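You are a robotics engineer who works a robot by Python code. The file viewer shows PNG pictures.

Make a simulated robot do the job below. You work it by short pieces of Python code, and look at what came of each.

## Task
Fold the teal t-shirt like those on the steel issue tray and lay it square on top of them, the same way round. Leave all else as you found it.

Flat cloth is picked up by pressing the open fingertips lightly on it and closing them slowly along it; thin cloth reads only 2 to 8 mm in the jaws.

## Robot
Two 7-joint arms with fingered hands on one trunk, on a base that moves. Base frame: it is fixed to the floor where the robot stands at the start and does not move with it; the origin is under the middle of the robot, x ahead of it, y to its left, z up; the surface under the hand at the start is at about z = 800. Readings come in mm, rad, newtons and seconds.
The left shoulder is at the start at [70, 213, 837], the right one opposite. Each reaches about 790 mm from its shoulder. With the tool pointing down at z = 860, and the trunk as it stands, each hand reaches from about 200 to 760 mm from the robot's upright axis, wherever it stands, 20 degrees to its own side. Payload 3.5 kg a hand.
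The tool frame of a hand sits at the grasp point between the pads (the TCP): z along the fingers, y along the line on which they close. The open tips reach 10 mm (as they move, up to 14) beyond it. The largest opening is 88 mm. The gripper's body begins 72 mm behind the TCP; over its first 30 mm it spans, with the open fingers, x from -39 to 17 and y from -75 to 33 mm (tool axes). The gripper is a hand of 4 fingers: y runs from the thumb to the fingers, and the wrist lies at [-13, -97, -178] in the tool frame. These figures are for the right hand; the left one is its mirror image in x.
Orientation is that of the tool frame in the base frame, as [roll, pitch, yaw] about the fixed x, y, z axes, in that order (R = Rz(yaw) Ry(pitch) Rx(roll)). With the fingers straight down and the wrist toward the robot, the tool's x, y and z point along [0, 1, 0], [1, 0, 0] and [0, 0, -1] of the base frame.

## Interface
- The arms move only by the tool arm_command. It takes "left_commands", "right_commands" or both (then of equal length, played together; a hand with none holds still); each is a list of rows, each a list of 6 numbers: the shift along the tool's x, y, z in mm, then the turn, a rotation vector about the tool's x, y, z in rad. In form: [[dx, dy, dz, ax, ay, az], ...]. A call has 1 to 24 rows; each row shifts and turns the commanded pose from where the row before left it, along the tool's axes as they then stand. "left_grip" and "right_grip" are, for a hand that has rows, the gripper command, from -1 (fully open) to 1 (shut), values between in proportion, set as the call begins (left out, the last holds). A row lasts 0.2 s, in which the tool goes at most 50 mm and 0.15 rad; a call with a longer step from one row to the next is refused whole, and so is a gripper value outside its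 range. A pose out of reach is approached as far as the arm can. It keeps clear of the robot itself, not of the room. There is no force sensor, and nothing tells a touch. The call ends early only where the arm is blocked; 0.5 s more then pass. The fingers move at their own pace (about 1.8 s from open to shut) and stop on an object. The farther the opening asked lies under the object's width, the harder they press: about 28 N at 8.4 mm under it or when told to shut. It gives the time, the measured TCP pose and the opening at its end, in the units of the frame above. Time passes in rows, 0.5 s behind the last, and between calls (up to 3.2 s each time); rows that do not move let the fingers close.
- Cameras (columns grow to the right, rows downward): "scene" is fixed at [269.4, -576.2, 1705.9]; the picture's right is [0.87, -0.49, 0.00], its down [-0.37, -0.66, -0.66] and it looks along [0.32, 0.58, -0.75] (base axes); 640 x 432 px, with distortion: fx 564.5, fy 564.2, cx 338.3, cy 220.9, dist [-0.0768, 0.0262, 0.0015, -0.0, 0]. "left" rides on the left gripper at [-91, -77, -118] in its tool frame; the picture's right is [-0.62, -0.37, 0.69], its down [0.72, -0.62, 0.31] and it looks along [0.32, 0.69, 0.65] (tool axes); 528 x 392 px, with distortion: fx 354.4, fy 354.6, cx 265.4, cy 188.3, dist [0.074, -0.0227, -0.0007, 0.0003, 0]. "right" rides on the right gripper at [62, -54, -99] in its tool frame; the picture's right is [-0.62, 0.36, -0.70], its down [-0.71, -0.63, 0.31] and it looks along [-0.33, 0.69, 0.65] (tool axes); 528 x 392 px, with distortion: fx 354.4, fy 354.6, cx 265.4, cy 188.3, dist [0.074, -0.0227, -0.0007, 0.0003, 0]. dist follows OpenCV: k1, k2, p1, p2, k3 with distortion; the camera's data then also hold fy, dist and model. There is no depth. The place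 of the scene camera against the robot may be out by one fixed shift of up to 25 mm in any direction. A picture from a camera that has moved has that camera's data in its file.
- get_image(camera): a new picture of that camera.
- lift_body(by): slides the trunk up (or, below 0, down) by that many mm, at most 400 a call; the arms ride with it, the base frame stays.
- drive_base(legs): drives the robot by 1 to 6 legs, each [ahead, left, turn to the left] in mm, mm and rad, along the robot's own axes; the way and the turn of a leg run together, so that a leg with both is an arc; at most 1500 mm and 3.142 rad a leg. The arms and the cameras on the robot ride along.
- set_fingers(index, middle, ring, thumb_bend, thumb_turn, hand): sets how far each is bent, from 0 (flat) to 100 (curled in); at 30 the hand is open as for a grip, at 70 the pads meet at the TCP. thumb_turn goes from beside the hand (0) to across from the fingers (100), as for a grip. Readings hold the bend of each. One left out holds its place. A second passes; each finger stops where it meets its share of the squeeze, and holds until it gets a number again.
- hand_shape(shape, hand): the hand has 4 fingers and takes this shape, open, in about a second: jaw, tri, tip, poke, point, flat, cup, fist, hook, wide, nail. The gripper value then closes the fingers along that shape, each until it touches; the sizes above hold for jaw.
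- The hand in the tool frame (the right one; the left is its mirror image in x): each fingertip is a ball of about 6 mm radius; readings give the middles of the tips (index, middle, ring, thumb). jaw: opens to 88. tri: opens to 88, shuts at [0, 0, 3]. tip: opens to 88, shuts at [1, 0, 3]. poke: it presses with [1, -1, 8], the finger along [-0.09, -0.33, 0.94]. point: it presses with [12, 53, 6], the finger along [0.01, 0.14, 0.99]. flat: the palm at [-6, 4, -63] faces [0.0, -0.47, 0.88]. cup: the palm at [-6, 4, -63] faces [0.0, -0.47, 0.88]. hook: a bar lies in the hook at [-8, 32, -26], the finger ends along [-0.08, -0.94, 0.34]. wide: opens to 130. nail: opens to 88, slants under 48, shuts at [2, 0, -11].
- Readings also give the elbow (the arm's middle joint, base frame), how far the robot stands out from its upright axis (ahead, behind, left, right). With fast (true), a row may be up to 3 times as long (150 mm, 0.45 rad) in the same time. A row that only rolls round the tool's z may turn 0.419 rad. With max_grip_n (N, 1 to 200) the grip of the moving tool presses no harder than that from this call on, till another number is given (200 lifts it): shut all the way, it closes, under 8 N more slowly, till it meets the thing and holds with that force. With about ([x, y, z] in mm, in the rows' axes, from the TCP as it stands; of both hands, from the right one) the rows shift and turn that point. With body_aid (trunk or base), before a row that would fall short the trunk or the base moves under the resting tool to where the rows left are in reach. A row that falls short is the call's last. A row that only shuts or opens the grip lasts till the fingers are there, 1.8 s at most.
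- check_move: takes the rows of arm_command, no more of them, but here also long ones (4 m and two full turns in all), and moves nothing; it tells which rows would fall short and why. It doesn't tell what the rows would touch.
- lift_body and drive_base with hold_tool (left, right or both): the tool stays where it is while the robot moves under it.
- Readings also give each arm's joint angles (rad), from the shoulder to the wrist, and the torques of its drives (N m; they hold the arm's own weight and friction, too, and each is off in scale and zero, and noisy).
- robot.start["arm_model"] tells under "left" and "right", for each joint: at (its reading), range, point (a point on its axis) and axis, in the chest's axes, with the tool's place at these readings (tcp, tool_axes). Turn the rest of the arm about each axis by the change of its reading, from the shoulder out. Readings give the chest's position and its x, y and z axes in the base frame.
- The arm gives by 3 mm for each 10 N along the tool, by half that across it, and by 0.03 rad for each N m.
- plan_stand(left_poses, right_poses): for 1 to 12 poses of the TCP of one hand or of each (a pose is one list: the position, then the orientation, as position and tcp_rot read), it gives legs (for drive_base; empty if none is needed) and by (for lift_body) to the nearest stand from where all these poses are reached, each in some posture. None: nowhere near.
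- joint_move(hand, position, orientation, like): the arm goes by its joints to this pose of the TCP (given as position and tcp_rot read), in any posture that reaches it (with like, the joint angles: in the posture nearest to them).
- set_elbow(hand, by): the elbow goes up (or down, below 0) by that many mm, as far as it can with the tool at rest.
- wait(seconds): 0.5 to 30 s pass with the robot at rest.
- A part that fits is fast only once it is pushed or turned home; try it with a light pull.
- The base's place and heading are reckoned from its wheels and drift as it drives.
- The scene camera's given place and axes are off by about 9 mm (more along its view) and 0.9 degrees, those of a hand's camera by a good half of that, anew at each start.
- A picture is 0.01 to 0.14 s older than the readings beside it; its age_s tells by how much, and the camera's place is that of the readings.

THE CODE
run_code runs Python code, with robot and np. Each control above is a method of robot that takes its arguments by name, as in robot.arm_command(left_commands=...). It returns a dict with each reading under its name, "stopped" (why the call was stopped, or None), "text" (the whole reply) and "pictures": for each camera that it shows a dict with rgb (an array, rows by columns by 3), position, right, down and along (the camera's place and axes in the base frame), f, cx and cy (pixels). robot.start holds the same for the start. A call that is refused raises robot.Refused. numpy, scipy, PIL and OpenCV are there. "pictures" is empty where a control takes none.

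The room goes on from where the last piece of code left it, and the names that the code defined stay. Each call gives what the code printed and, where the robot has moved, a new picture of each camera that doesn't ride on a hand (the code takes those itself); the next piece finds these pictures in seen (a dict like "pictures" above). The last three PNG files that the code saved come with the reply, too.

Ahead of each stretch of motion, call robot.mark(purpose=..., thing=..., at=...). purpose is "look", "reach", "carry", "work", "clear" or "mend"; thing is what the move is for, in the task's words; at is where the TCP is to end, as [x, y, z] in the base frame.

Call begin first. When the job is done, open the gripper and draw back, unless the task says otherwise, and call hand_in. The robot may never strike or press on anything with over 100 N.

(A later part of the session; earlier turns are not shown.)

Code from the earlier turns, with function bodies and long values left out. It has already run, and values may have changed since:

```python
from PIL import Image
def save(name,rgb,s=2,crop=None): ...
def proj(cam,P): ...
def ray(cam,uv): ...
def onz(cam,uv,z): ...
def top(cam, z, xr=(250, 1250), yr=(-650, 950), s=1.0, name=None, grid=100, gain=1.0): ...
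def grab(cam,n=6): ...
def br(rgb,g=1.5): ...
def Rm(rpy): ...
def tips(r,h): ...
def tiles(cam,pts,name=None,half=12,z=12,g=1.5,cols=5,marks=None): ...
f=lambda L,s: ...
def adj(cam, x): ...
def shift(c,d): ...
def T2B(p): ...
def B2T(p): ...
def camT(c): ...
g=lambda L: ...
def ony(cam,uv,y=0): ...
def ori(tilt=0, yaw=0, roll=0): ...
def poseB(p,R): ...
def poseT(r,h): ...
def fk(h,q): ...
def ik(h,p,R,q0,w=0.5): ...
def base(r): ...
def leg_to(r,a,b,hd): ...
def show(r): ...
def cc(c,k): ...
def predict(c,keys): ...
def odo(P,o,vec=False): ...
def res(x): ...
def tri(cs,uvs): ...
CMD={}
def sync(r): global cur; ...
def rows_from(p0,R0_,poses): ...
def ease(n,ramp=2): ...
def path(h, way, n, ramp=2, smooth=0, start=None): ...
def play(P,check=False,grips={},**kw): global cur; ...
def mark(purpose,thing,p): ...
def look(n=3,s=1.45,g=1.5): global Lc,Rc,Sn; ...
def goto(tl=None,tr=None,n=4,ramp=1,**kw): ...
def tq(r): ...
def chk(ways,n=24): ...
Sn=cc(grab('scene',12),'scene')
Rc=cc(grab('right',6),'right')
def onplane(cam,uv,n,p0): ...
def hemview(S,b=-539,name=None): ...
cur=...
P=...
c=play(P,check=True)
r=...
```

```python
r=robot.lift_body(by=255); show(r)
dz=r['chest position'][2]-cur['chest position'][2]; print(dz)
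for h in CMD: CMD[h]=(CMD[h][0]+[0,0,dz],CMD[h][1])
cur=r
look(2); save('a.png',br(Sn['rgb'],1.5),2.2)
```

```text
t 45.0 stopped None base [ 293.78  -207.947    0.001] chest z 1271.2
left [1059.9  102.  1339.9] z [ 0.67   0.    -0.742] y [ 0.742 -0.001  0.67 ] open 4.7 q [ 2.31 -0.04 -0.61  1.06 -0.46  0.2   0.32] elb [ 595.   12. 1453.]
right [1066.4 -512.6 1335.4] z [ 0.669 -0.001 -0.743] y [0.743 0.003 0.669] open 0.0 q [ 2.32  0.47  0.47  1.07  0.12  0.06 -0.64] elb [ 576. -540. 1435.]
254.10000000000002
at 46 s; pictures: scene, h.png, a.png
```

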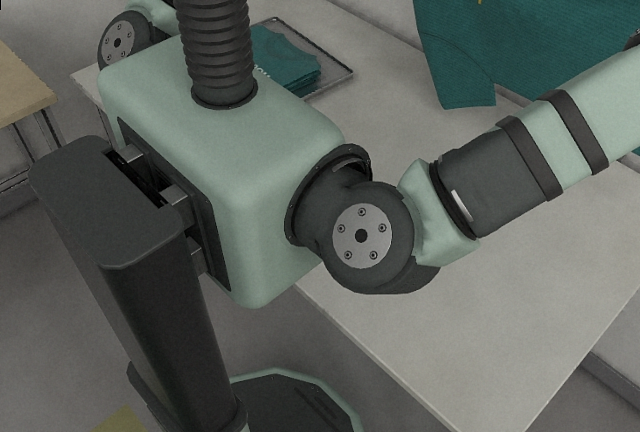

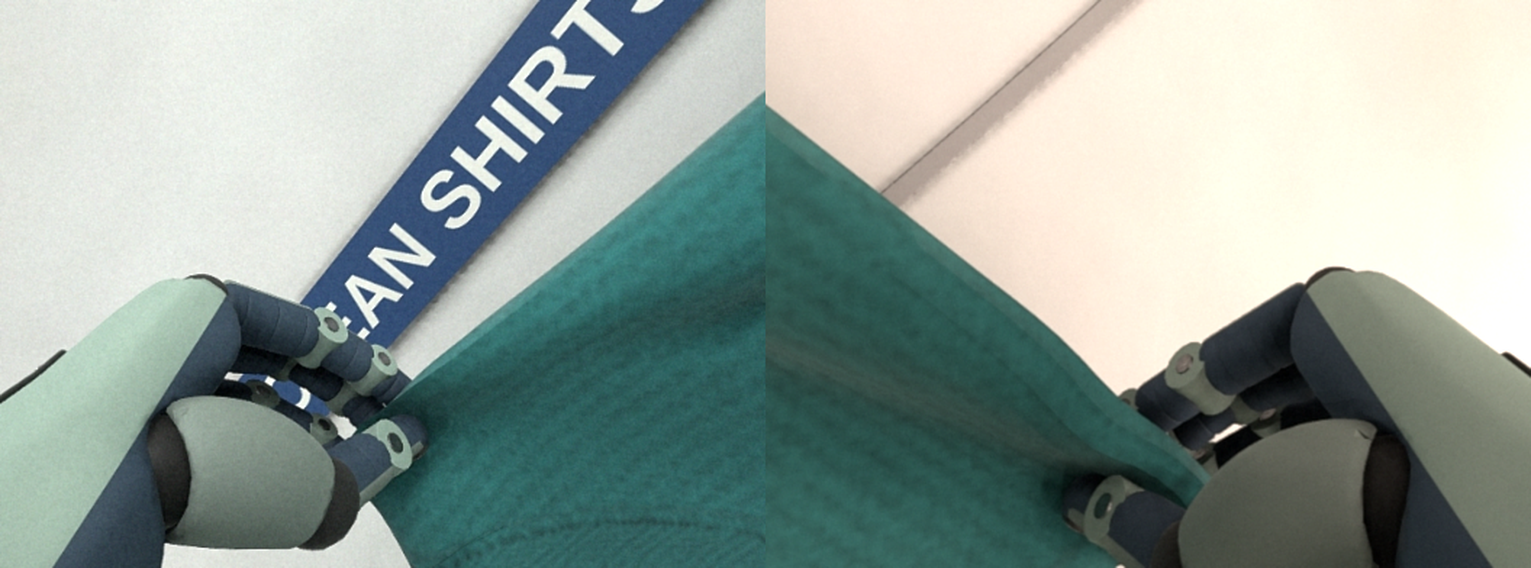

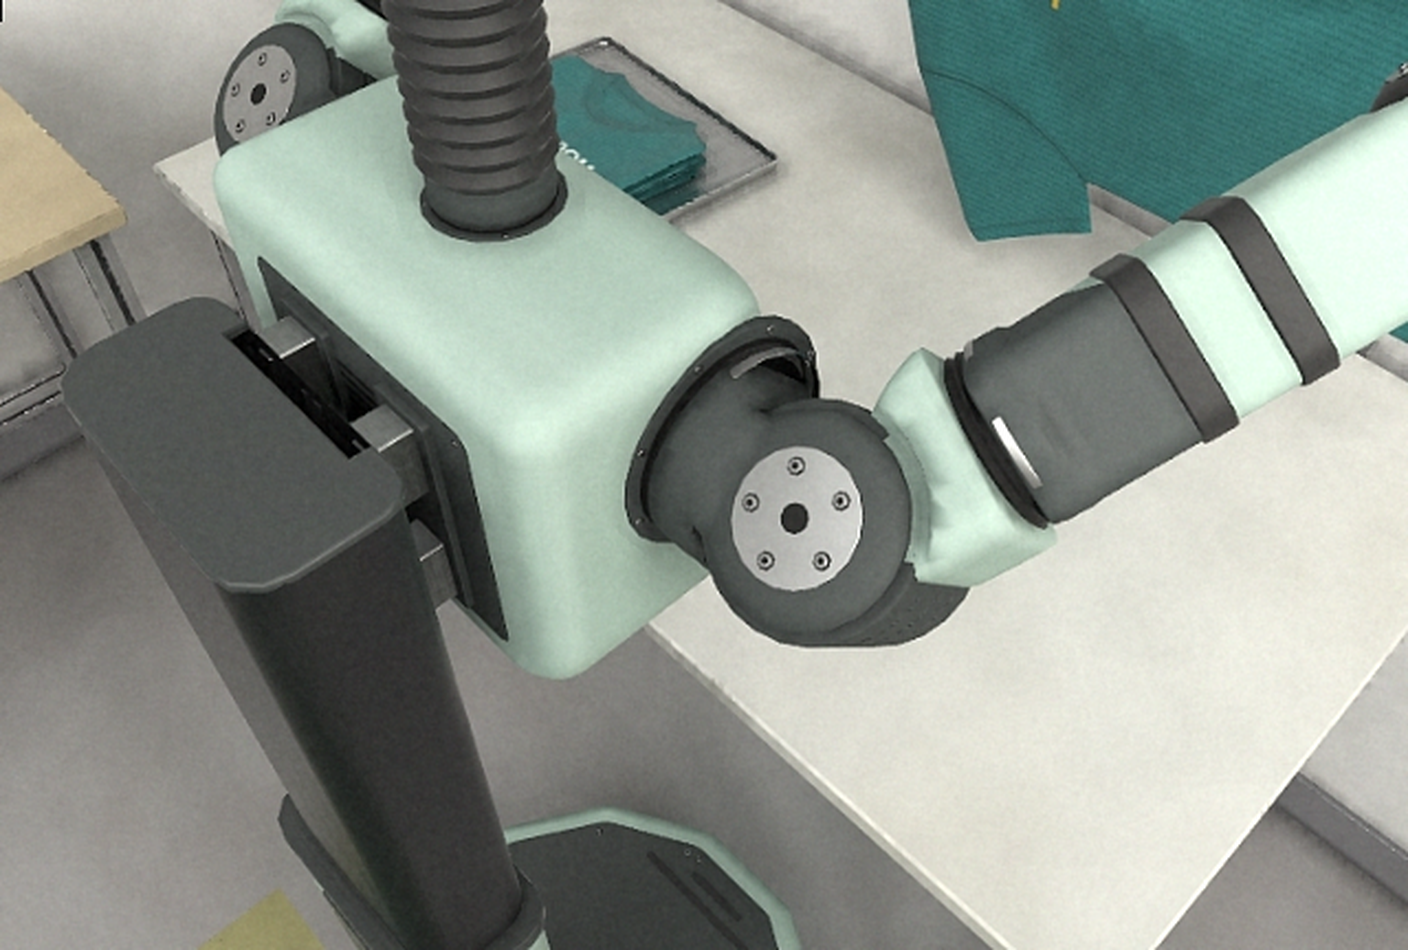

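```python
print(onplane(Sn,f([(980,240),(1090,232),(1089,184),(1165,222),(1408,352),(1380,338),(922,72),(1056,6)],2.2),np.array([1.,0,0]),[1062,0,0]).round(0))
save('a.png',br(Sn['rgb'],1.7),5,(400,0,640,200))
def lay(al,ar,tl=28):
    return {'left':path('left',[([1030,102,1315],ori(42)),([al+20,102,835],ori(tl)),([al,102,828],ori(tl))],24,ramp=3,smooth=30),
   'right':path('right',[([1040,-513,1310],ori(42)),([ar+20,-513,830],ori(tl)),([ar,-513,823],ori(tl))],24,ramp=3,smooth=30)}
P=lay(505,520); c=play(P,check=True)
```

```text
[[1062.  -29.  826.]
 [1062. -156.  911.]
 [1062. -141.  963.]
 [1062. -230.  967.]
 [1062. -483.  970.]
 [1062. -456.  969.]
 [1062.   82.  988.]
 [1062.  -62. 1123.]]
max step 36.0 0.013 every row is in reach
left fingertips at the last pose, as now bent (base frame): [[468.0, 232.0, 831.0], [465.0, 246.0, 831.0], [454.0, 259.0, 829.0], [456.0, 233.0, 828.0]]
right fingertips at the last pose, as now bent (base frame): [[637.0, -348.0, 821.0], [641.0, -361.0, 820.0], [646.0, -376.0, 823.0], [627.0, -356.0, 814.0]]
at 46 s; pictures: scene, a.png
```

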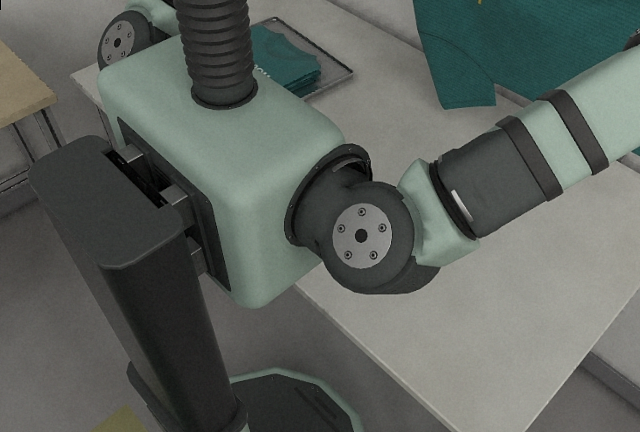

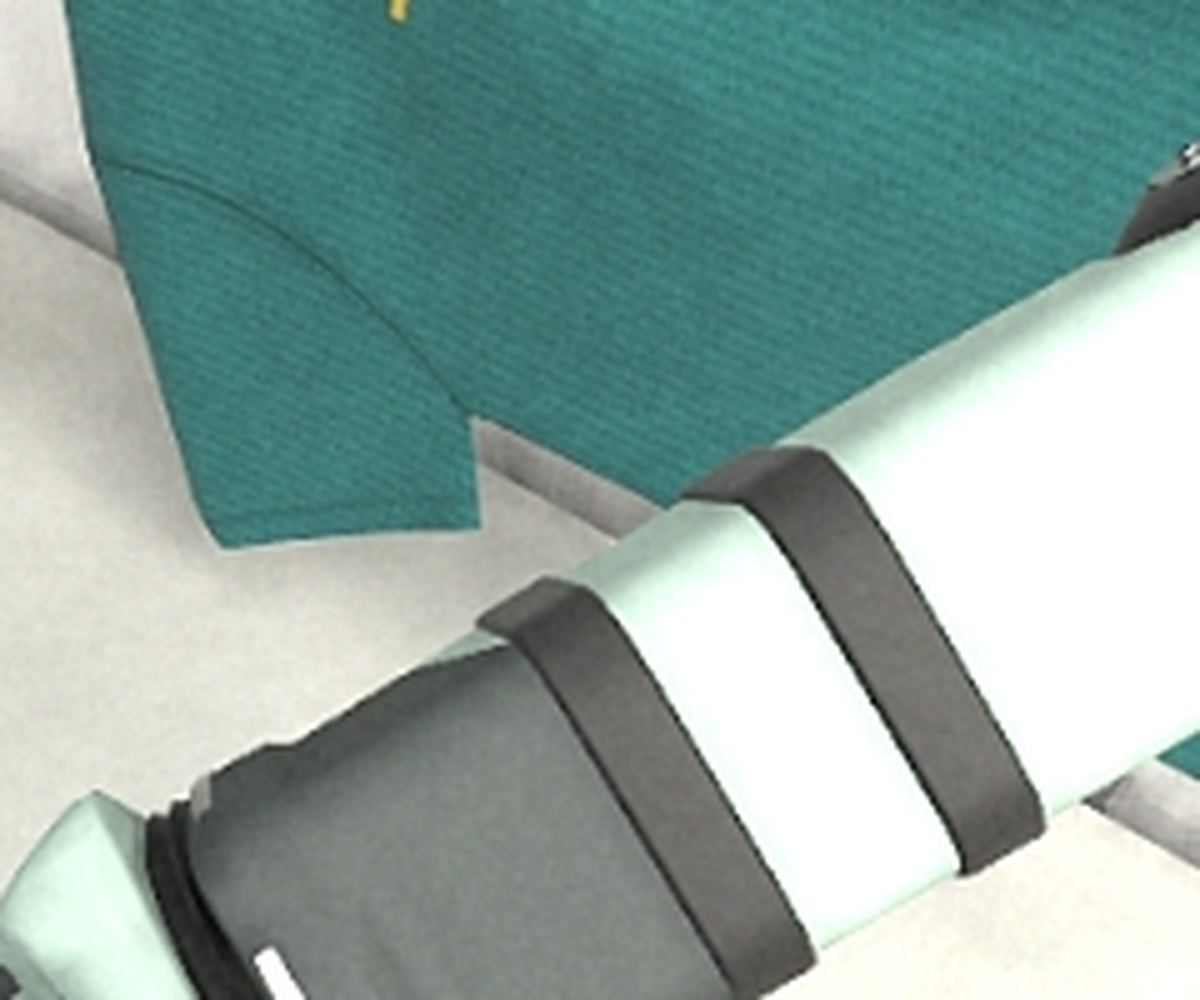

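```python
mark('work','teal t-shirt',[505,102,823])
P={'left':path('left',[([1030,102,1318],ori(42)),([528,102,832],ori(28)),([503,102,823],ori(28))],24,ramp=3,smooth=30),
   'right':path('right',[([1040,-513,1313],ori(42)),([543,-513,831],ori(28)),([518,-513,823],ori(28))],24,ramp=3,smooth=30)}
r=play(P); show(r)
look(3); save('a.png',br(Sn['rgb'],1.5),2.2)
```

```text
left at [502.5 101.8 825.3] err [-0.5 -0.2  2.3] rot 0.004 open 0.7 q [-0.34  1.13  1.62  1.96 -1.45  0.09 -2.39]
right at [ 517.6 -513.6  824.1] err [-0.4 -0.6  1.1] rot 0.005 open 0.0 q [-0.24  1.14  1.56  1.95 -1.46  0.14 -2.38]
t 52.1 stopped None base [ 293.78  -207.947    0.001] chest z 1271.8
left [502.5 101.8 825.3] z [ 0.468  0.001 -0.884] y [ 0.884 -0.003  0.468] open 0.7 q [-0.34  1.13  1.62  1.96 -1.45  0.09 -2.39] elb [ 312.  262. 1129.]
right [ 517.6 -513.6  824.1] z [ 0.471 -0.001 -0.882] y [ 0.882 -0.004  0.471] open 0.0 q [-0.24  1.14  1.56  1.95 -1.46  0.14 -2.38] elb [ 325. -674. 1126.]
at 52 s; pictures: scene, h.png, a.png
```

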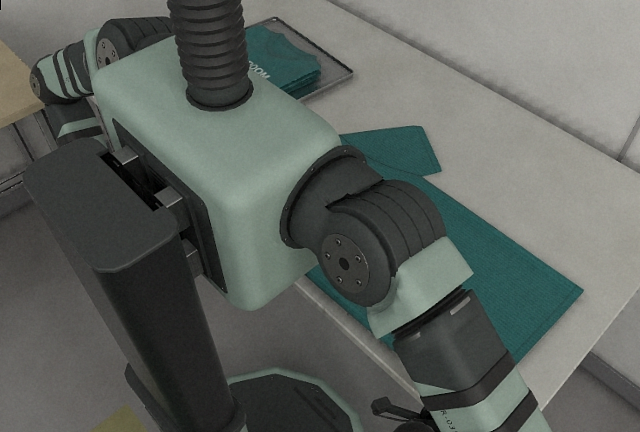

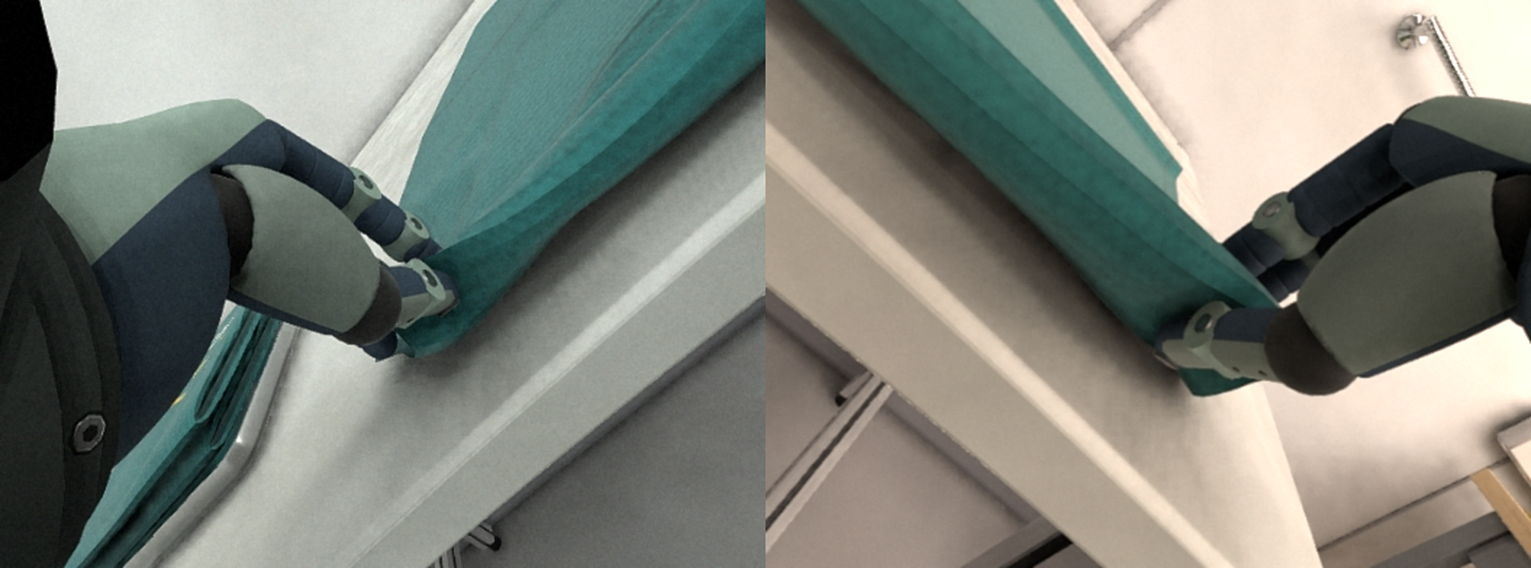

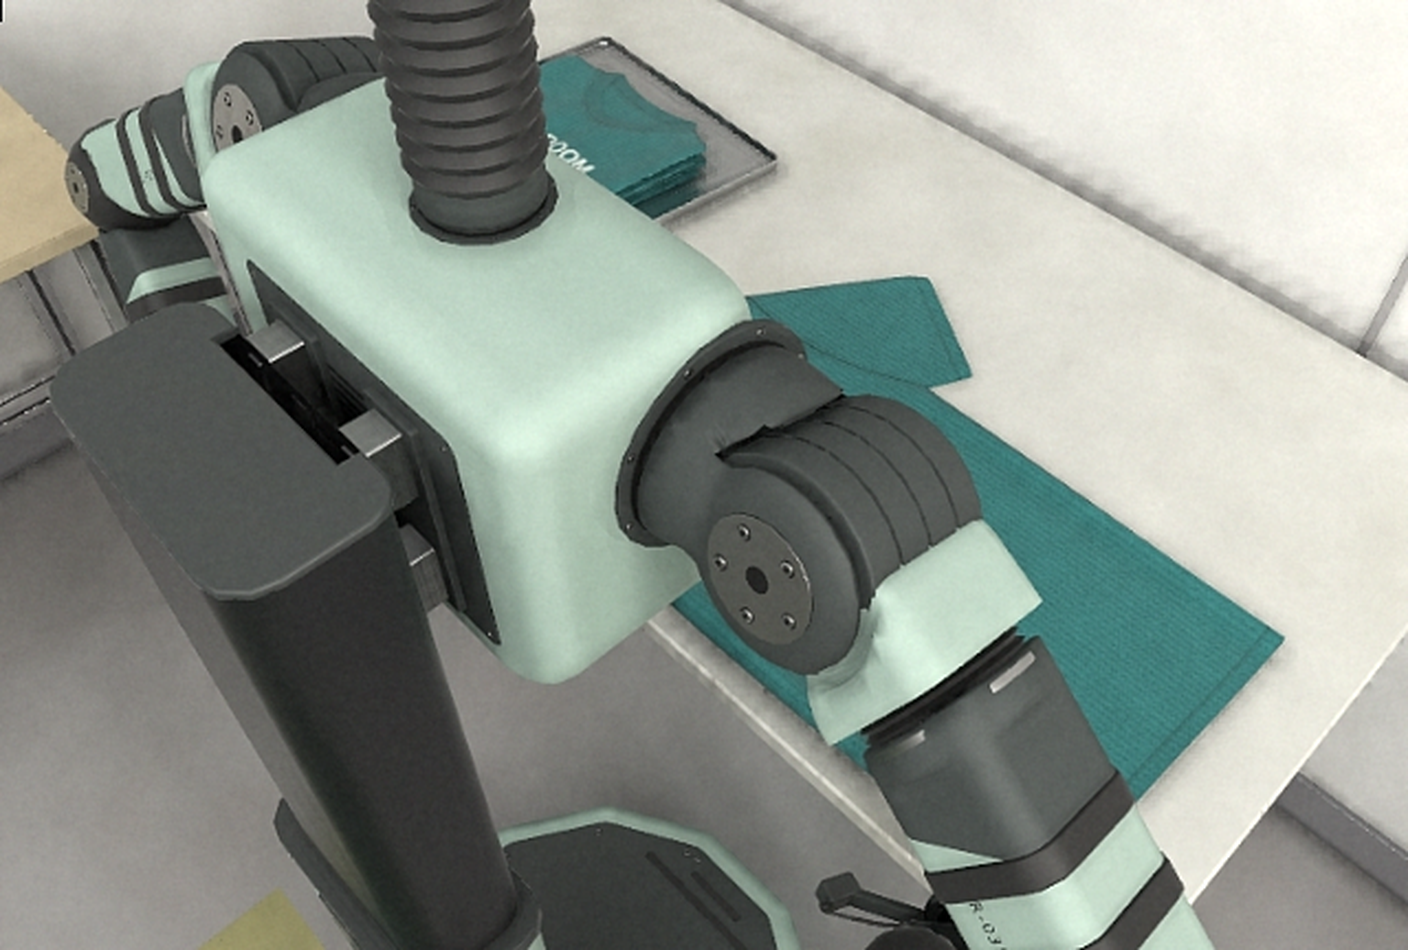

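```python
a=top(Sn,807,xr=(420,1080),yr=(-620,220),s=1.2,gain=1.5,grid=50,name='a.png')
print('tips in hand cams',proj(Lc,B2T(tips(cur,'left')))*1.45,proj(Rc,B2T(tips(cur,'right')))*1.45+[765.6,0])
print(Lc['position'],Rc['position'])
print(cur['left_fingertips'],cur['right_fingertips'])
save('b.png',br(Lc['rgb'],1.8),3)
```

```text
tips in hand cams [[432.902 265.141]
 [405.034 308.194]
 [380.525 342.183]
 [430.518 287.494]] [[1181.739  300.266]
 [1207.805  331.501]
 [1244.337  357.498]
 [1177.624  340.621]]
[358.451  53.378 881.29 ] [ 378.001 -448.265  857.163]
[[-6.2, 9.4, 4.6], [9.9, 4.5, 3.2], [23.3, 1.0, 1.6], [-3.0, -0.5, -0.2]] [[5.0, -3.9, 2.4], [-9.0, -3.3, 3.2], [-24.0, -1.3, 0.4], [0.0, -16.0, 2.6]]
at 52 s; pictures: a.png, b.png
```

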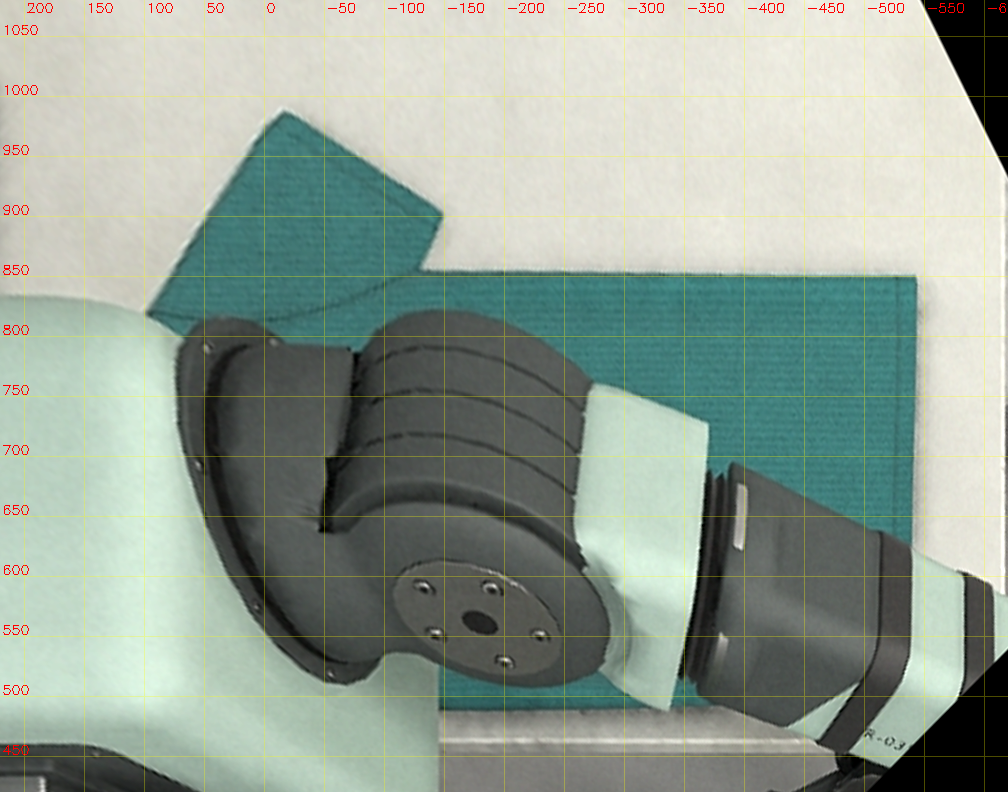

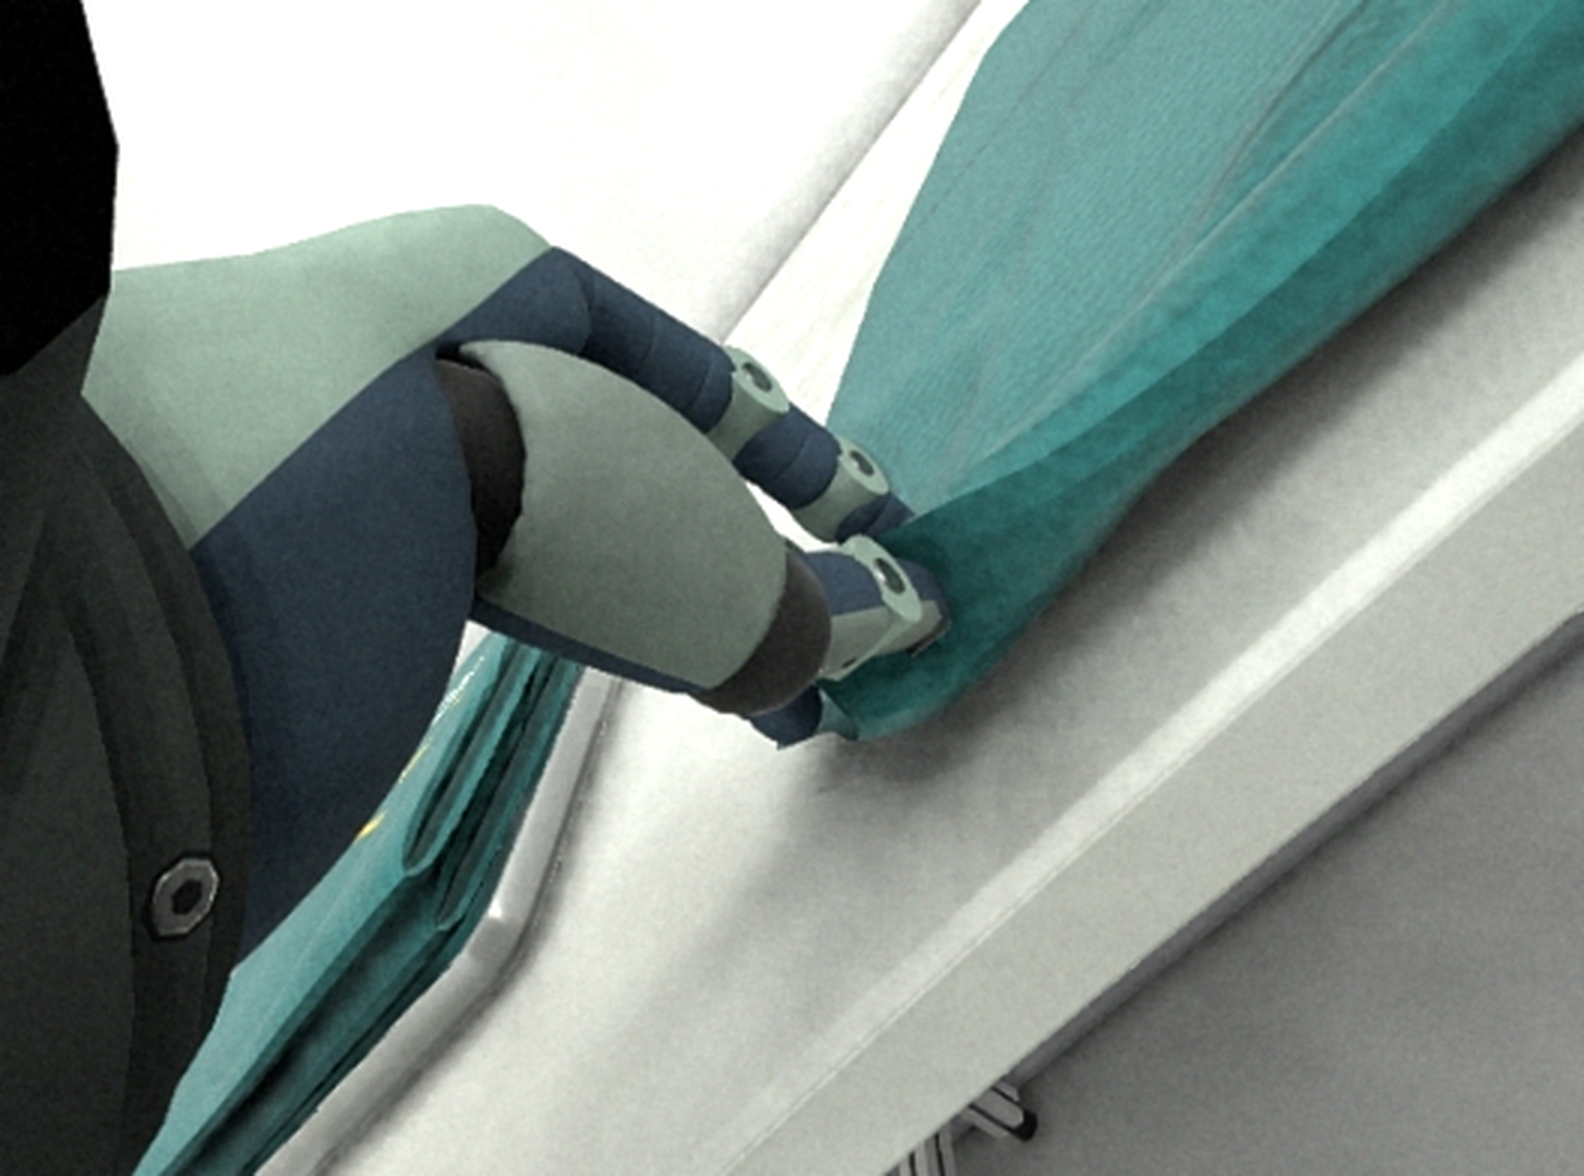

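```python
mark('clear','teal t-shirt',[480,102,900])
r=goto([501,102,826],[515,-513,827],n=2,grips={'left':0.4,'right':0.4})
P={'left':path('left',[([478,102,858],ori(28)),([490,102,905],ori(20))],6,smooth=20),
   'right':path('right',[([488,-513,860],ori(28)),([500,-513,905],ori(20))],6,smooth=20)}
c=play(P,check=True)
look(1)
```

```text
left at [499.7 101.9 827.5] err [-1.3 -0.1  1.5] rot 0.004 open 23.8 q [-0.4   1.14  1.7   1.98 -1.43  0.08 -2.41]
right at [ 514.7 -513.7  827.8] err [-0.3 -0.7  0.8] rot 0.005 open 22.0 q [-0.31  1.14  1.63  1.98 -1.44  0.12 -2.39]
max step 21.0 0.067 every row is in reach
left fingertips at the last pose, as now bent (base frame): [[463.0, 232.0, 911.0], [459.0, 245.0, 911.0], [454.0, 258.0, 913.0], [425.0, 226.0, 897.0]]
right fingertips at the last pose, as now bent (base frame): [[638.0, -348.0, 910.0], [642.0, -361.0, 910.0], [643.0, -375.0, 912.0], [603.0, -363.0, 896.0]]
at 53 s; pictures: scene, h.png
```

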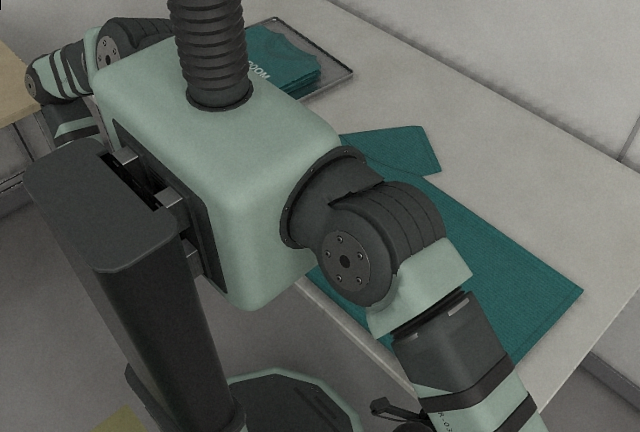

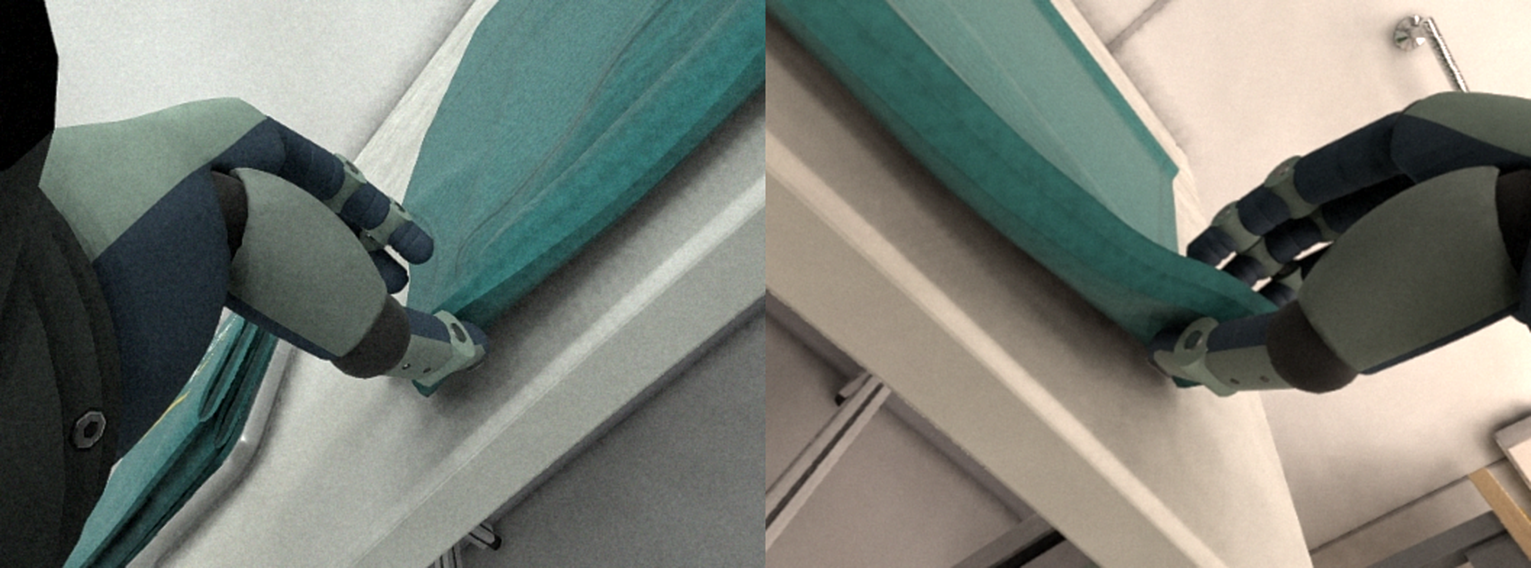

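```python
P={'left':path('left',[([482,102,840],ori(28)),([480,95,900],ori(22)),([560,70,960],ori(12))],8,smooth=20),
   'right':path('right',[([487,-513,836],ori(28)),([482,-513,900],ori(22)),([560,-515,950],ori(12))],8,smooth=20)}
c=play(P,check=True)
if 'every row is in reach' in c['text']:
    r=play(P,grips={'left':-0.2,'right':-0.15})
    look(3)
    a=top(Lc,807,xr=(420,1080),yr=(-300,220),s=1.2,gain=1.7,grid=50); b=top(Rc,807,xr=(420,1080),yr=(-620,-100),s=1.2,gain=1.7,grid=50)
    Image.fromarray(np.hstack([a,b])).save('a.png')
```

```text
max step 31.2 0.058 left hand would fall short: row 5, 6, 7, 8 (row 5: joint 4 at its end (1 is at the shoulder); short by 12.0 mm and 0.017 rad; the last pose is in reach with the trunk moved by -400.0 mm; with body_aid the robot looks for a place from which the rows are in reach)
right hand would fall short: row 6, 7, 8 (row 6: joint 4 at its end (1 is at the shoulder); short by 22.0 mm and 0.035 rad; the last pose is in reach with the trunk moved by -450.0 mm; with body_aid the robot looks for a place from which the rows are in reach)
left fingertips at the last pose, as now bent (base frame): [[539.0, 220.0, 962.0], [536.0, 234.0, 963.0], [531.0, 247.0, 966.0], [500.0, 214.0, 954.0]]
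right fingertips at the last pose, as now bent (base frame): [[696.0, -333.0, 951.0], [700.0, -347.0, 952.0], [704.0, -360.0, 955.0], [660.0, -349.0, 944.0]]
at 53 s; pictures: scene
```

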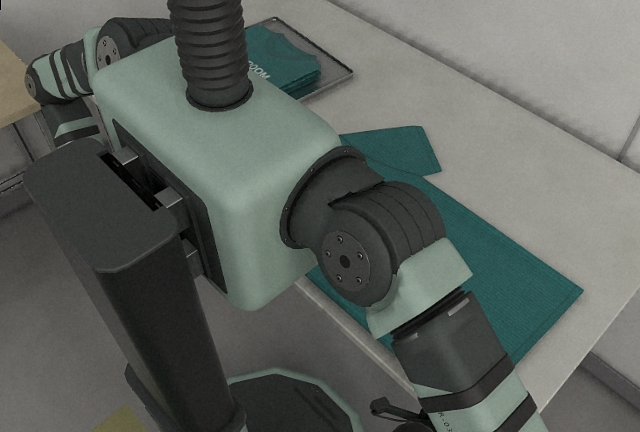

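```python
P={'left':path('left',[([482,102,840],ori(28)),([482,100,878],ori(28)),([560,85,890],ori(24))],7,smooth=15),
   'right':path('right',[([487,-513,836],ori(28)),([484,-515,878],ori(28)),([560,-520,890],ori(24))],7,smooth=15)}
P2={'left':path('left',[([880,-20,885],ori(5)),([942,-30,845],ori(0.7))],12,smooth=30,start=P['left'][-1]),
   'right':path('right',[([770,-520,885],ori(5)),([820,-519,845],ori(0.7))],12,smooth=30,start=P['right'][-1])}
c=play({h:P[h]+P2[h] for h in P},check=True)
if 'every row is in reach' in c['text']:
    r=play(P,grips={'left':-0.2,'right':-0.15})
    look(3)
    a=top(Lc,807,xr=(420,1080),yr=(-300,220),s=1.2,gain=1.7,grid=50); b=top(Rc,807,xr=(420,1080),yr=(-620,-100),s=1.2,gain=1.7,grid=50)
    Image.fromarray(np.hstack([a,b])).save('a.png')
```

```text
max step 41.1 0.043 every row is in reach
left fingertips at the last pose, as now bent (base frame): [[933.0, 228.0, 844.0], [930.0, 242.0, 844.0], [926.0, 255.0, 847.0], [893.0, 222.0, 843.0]]
right fingertips at the last pose, as now bent (base frame): [[947.0, -266.0, 843.0], [951.0, -279.0, 844.0], [956.0, -293.0, 847.0], [911.0, -281.0, 843.0]]
left at [559.2  84.4 891.5] err [-0.8 -0.6  1.5] rot 0.006 open 52.7 q [-0.54  1.28  2.05  2.35 -1.24  0.3  -2.58]
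right at [ 559.9 -519.9  891.1] err [-0.1  0.1  1.1] rot 0.005 open 49.3 q [-0.49  1.38  1.98  2.31 -1.25  0.28 -2.45]
at 55 s; pictures: scene, h.png, a.png
```

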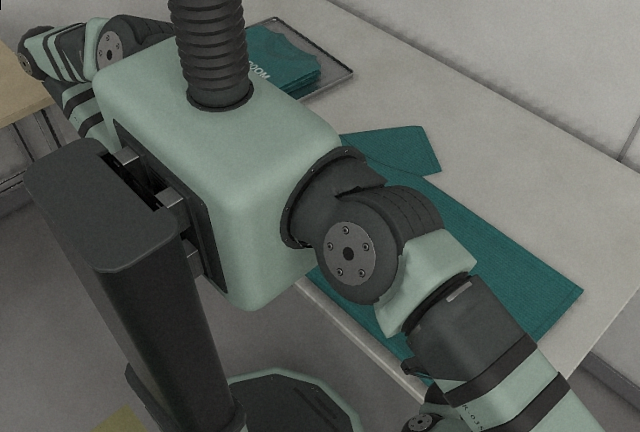

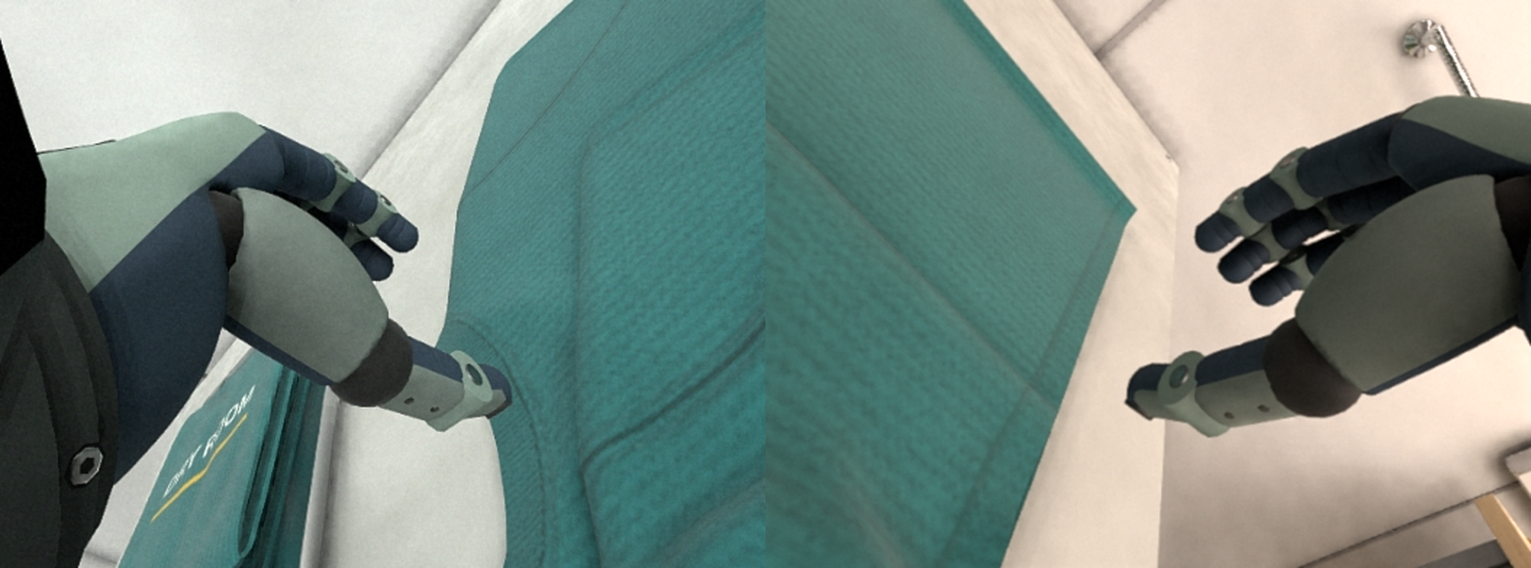

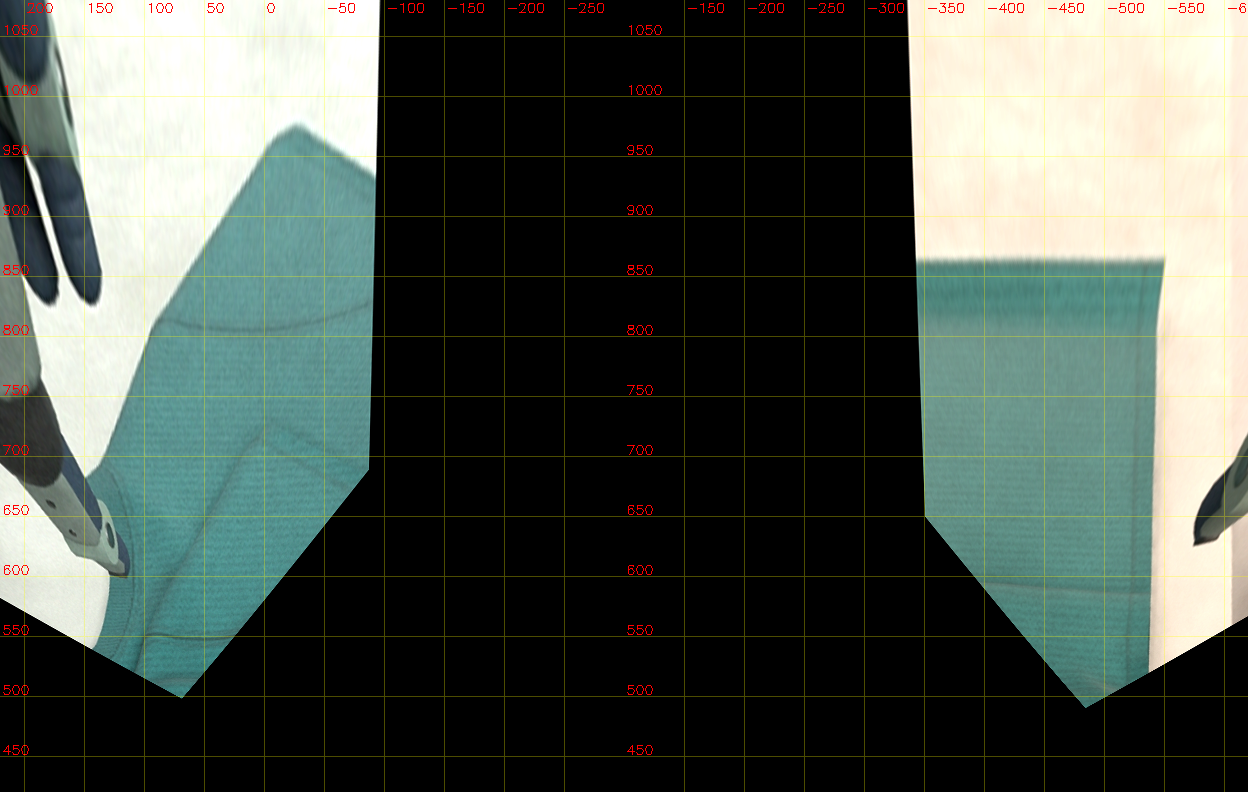

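```python
mark('reach','teal t-shirt',[942,-30,815])
P={'left':path('left',[([880,-20,885],ori(5)),([942,-30,832],ori(0.7))],12,smooth=30),
   'right':path('right',[([770,-520,885],ori(5)),([816,-519,828],ori(0.7))],12,smooth=30)}
r=play(P); tq(r)
look(3)
a=top(Lc,808,xr=(800,1050),yr=(-180,120),s=2.4,gain=1.7,grid=50); b=top(Rc,806,xr=(700,950),yr=(-620,-320),s=2.4,gain=1.7,grid=50)
Image.fromarray(np.hstack([a,b])).save('a.png')
```

```text
left at [942.5 -30.3 833.3] err [ 0.5 -0.3  1.3] rot 0.002 open 52.7 q [ 0.94  0.39  2.03  0.92  0.52  0.62 -1.71]
right at [ 816.  -519.6  829.7] err [-0.  -0.6  1.7] rot 0.008 open 49.3 q [ 0.62  0.99  2.1   1.57  0.47  0.58 -1.6 ]
    left [16.09, 1.9, 4.66, 3.24, -0.76, -0.07, 0.04] [46.0, 46.0, 46.0, 46.0, 100.0] [3.1, 2.7, 0.7, 2.6]
    right [9.57, 7.33, 5.28, 2.51, -0.74, -0.06, 0.05] [47.0, 47.0, 47.0, 48.0, 100.0] [4.0, 2.7, -0.3, 2.7]
at 59 s; pictures: scene, h.png, a.png
```

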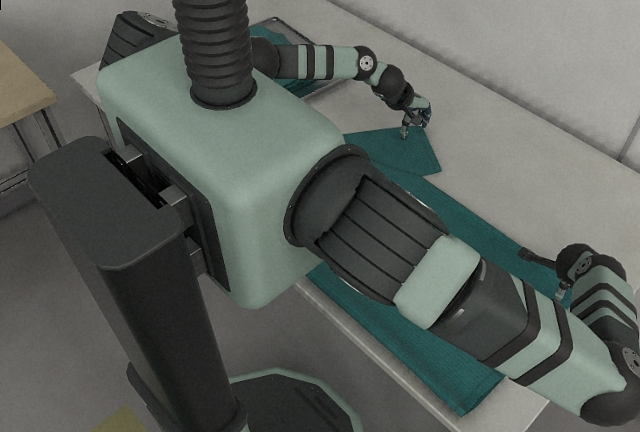

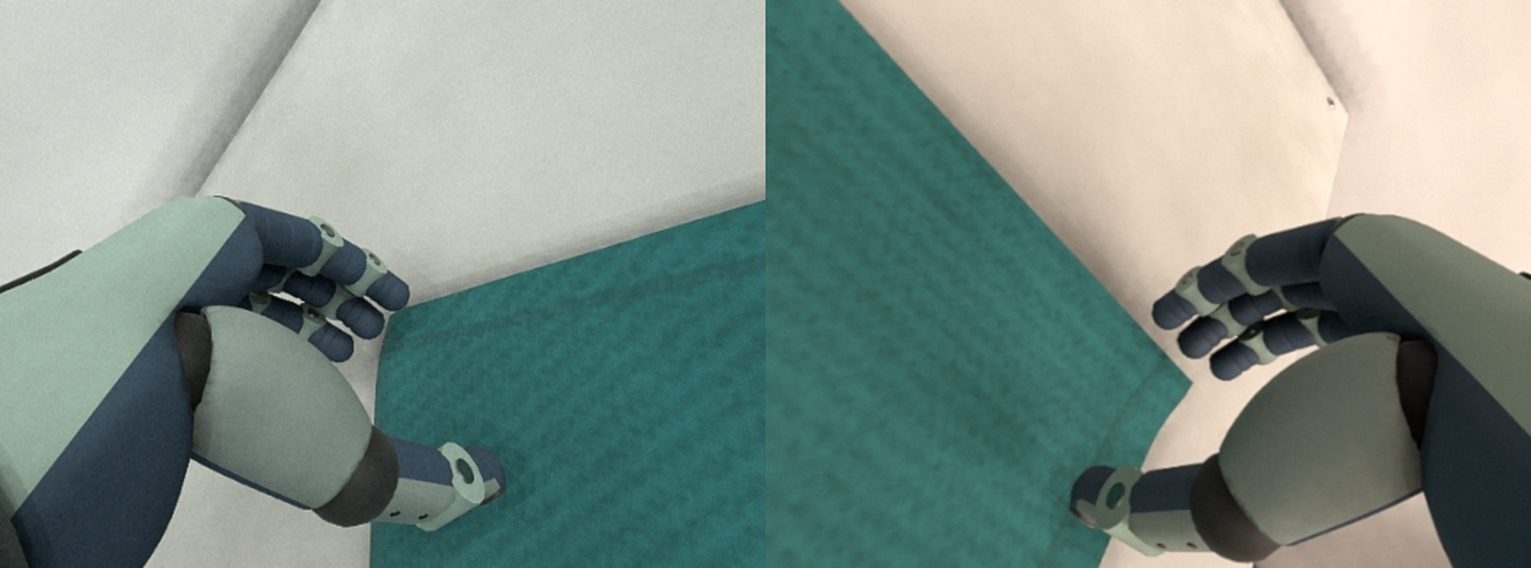

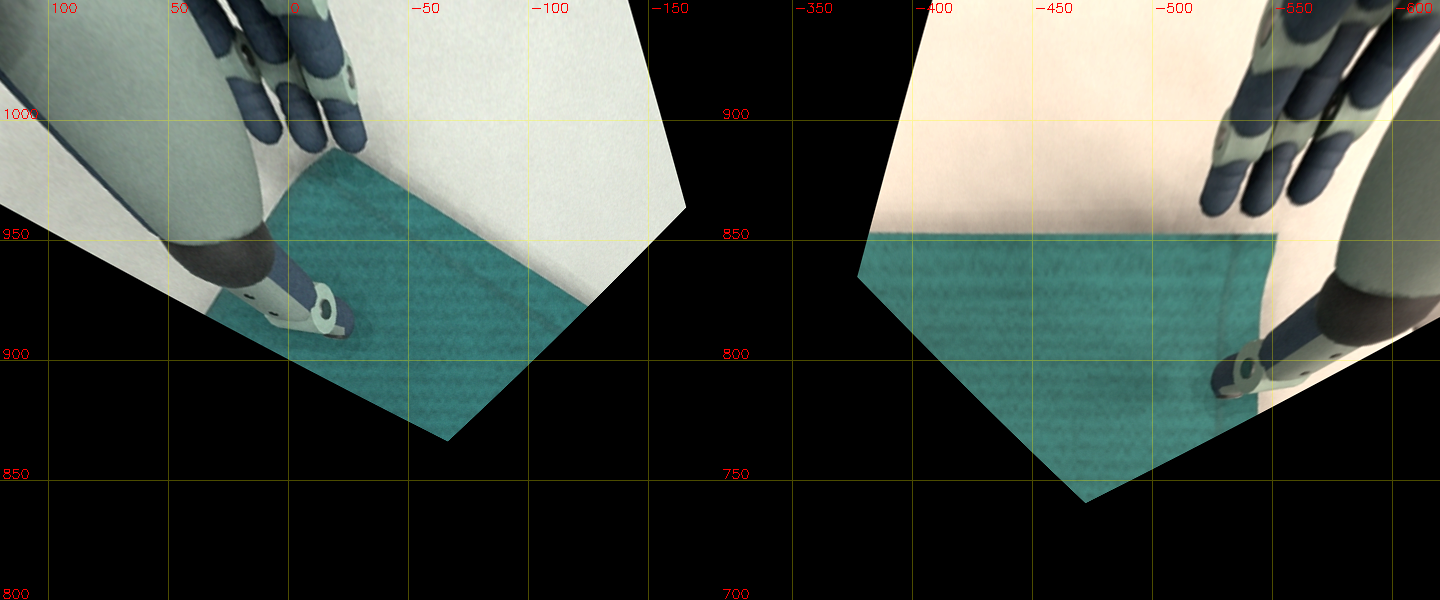

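```python
r=goto([944,-29,813],[830,-519,809],n=4,grips={'right':0.1}); tq(r)
print(r['left_fingertips'],r['right_fingertips'])
look(2)
```

```text
left at [943.4 -29.4 814.7] err [-0.6 -0.4  1.7] rot 0.003 open 52.7 q [ 0.93  0.36  2.    0.83  0.47  0.56 -1.74]
right at [ 830.3 -519.   811.7] err [0.3 0.  2.7] rot 0.008 open 40.3 q [ 0.63  0.92  2.1   1.45  0.44  0.55 -1.66]
    left [15.36, 1.66, 4.25, 2.79, -0.62, -0.05, 0.05] [46.0, 46.0, 46.0, 46.0, 100.0] [3.1, 2.7, 0.7, 2.6]
    right [8.97, 6.97, 3.98, 2.12, -0.36, -0.02, 0.0] [53.0, 52.0, 52.0, 50.0, 100.0] [2.8, 4.0, 0.6, 2.1]
[[-4.7, 32.3, 3.1], [9.3, 31.5, 2.7], [22.9, 31.9, 0.7], [-0.1, -33.7, 2.6]] [[5.2, 24.5, 2.8], [-8.9, 26.0, 4.0], [-23.6, 26.4, 0.6], [0.1, -26.6, 2.1]]
at 61 s; pictures: scene, h.png
```

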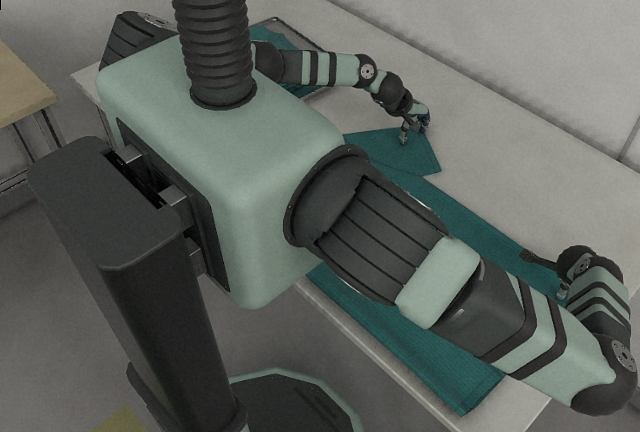

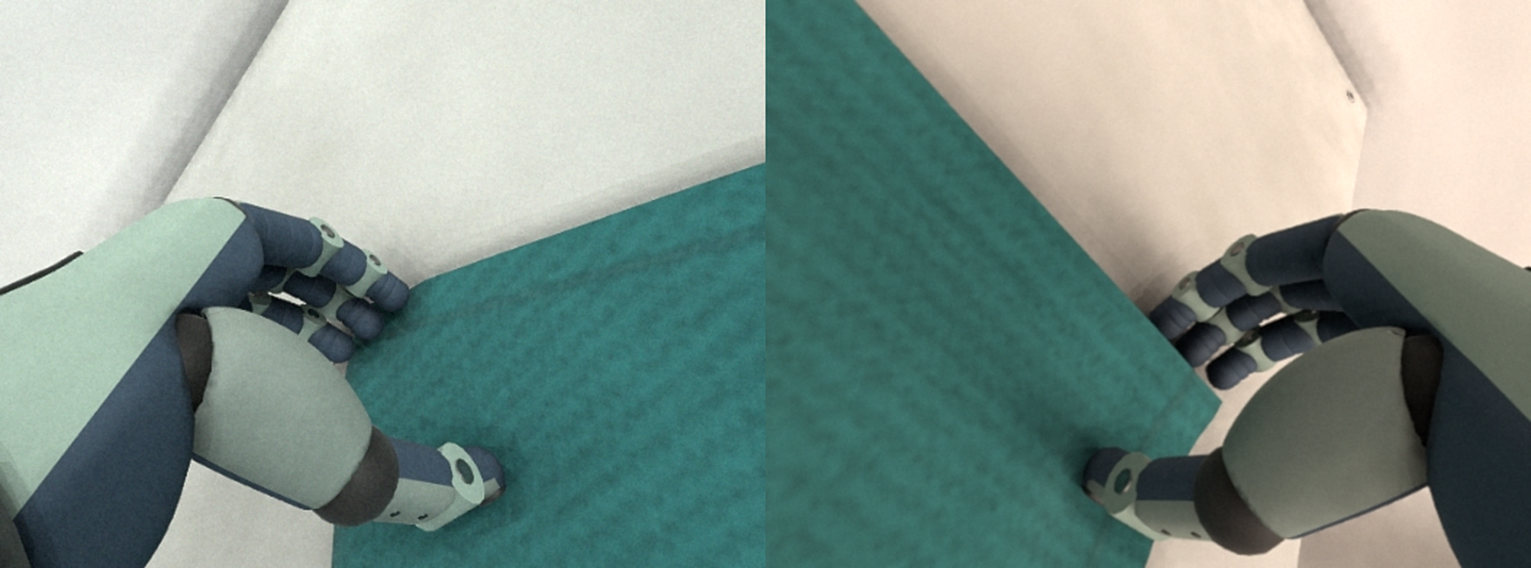

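```python
r=goto([944,-29,810],[830,-519,809],n=1); tq(r)
if poseT(r,'left')[0][2]-810<3:
    r=goto([944,-29,807.5],None,n=1); tq(r)
mark('work','teal t-shirt',[570,-29,825])
zl=CMD['left'][0][2]
r=goto([926,-29,zl],[814,-519,809],n=6,ramp=0,grips={'left':1,'right':1}); tq(r)
for i in range(3):
    if max(r['right_opening'],r['left_opening'])<9: break
    r=robot.wait(seconds=0.5); cur=r; print(r['left_opening'],r['right_opening'])
print(r['left_fingertips'],r['right_fingertips'])
look(1)
```

```text
left at [943.6 -29.  813.9] err [-0.4 -0.   3.9] rot 0.004 open 52.9 q [ 0.94  0.35  2.    0.82  0.47  0.56 -1.74]
right at [ 829.6 -519.2  812. ] err [-0.4 -0.2  3. ] rot 0.008 open 40.1 q [ 0.63  0.92  2.1   1.45  0.44  0.55 -1.66]
    left [14.17, 1.4, 3.1, 1.8, -0.22, 0.02, -0.04] [46.0, 46.0, 46.0, 46.0, 100.0] [3.1, 2.7, 0.7, 2.6]
    right [8.77, 6.15, 3.75, 1.6, -0.42, -0.1, -0.07] [53.0, 52.0, 52.0, 52.0, 100.0] [2.8, 4.0, 0.6, 3.2]
left at [925.2 -29.5 813.7] err [-0.8 -0.5  3.7] rot 0.006 open 17.5 q [ 0.88  0.42  2.03  0.97  0.47  0.63 -1.73]
right at [ 812.9 -519.1  811.6] err [-1.1 -0.1  2.6] rot 0.004 open 8.3 q [ 0.6   0.96  2.09  1.52  0.42  0.56 -1.65]
    left [12.2, 2.06, 3.29, 2.15, 0.02, 0.08, 0.02] [64.0, 64.0, 68.0, 60.0, 100.0] [2.4, 3.0, -0.3, 2.3]
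    right [8.58, 7.03, 3.94, 1.57, -0.35, -0.06, -0.01] [67.0, 67.0, 69.0, 66.0, 100.0] [3.4, 2.9, 0.1, 1.2]
0.0 0.0
[[-4.6, 2.6, 3.7], [8.4, 3.8, 3.3], [23.0, -0.6, 1.1], [1.1, -12.0, 2.9]] [[6.0, 3.0, 4.1], [-9.8, 2.0, 3.7], [-23.1, -1.0, -0.1], [0.3, -11.5, 3.3]]
at 64 s; pictures: scene, h.png
```

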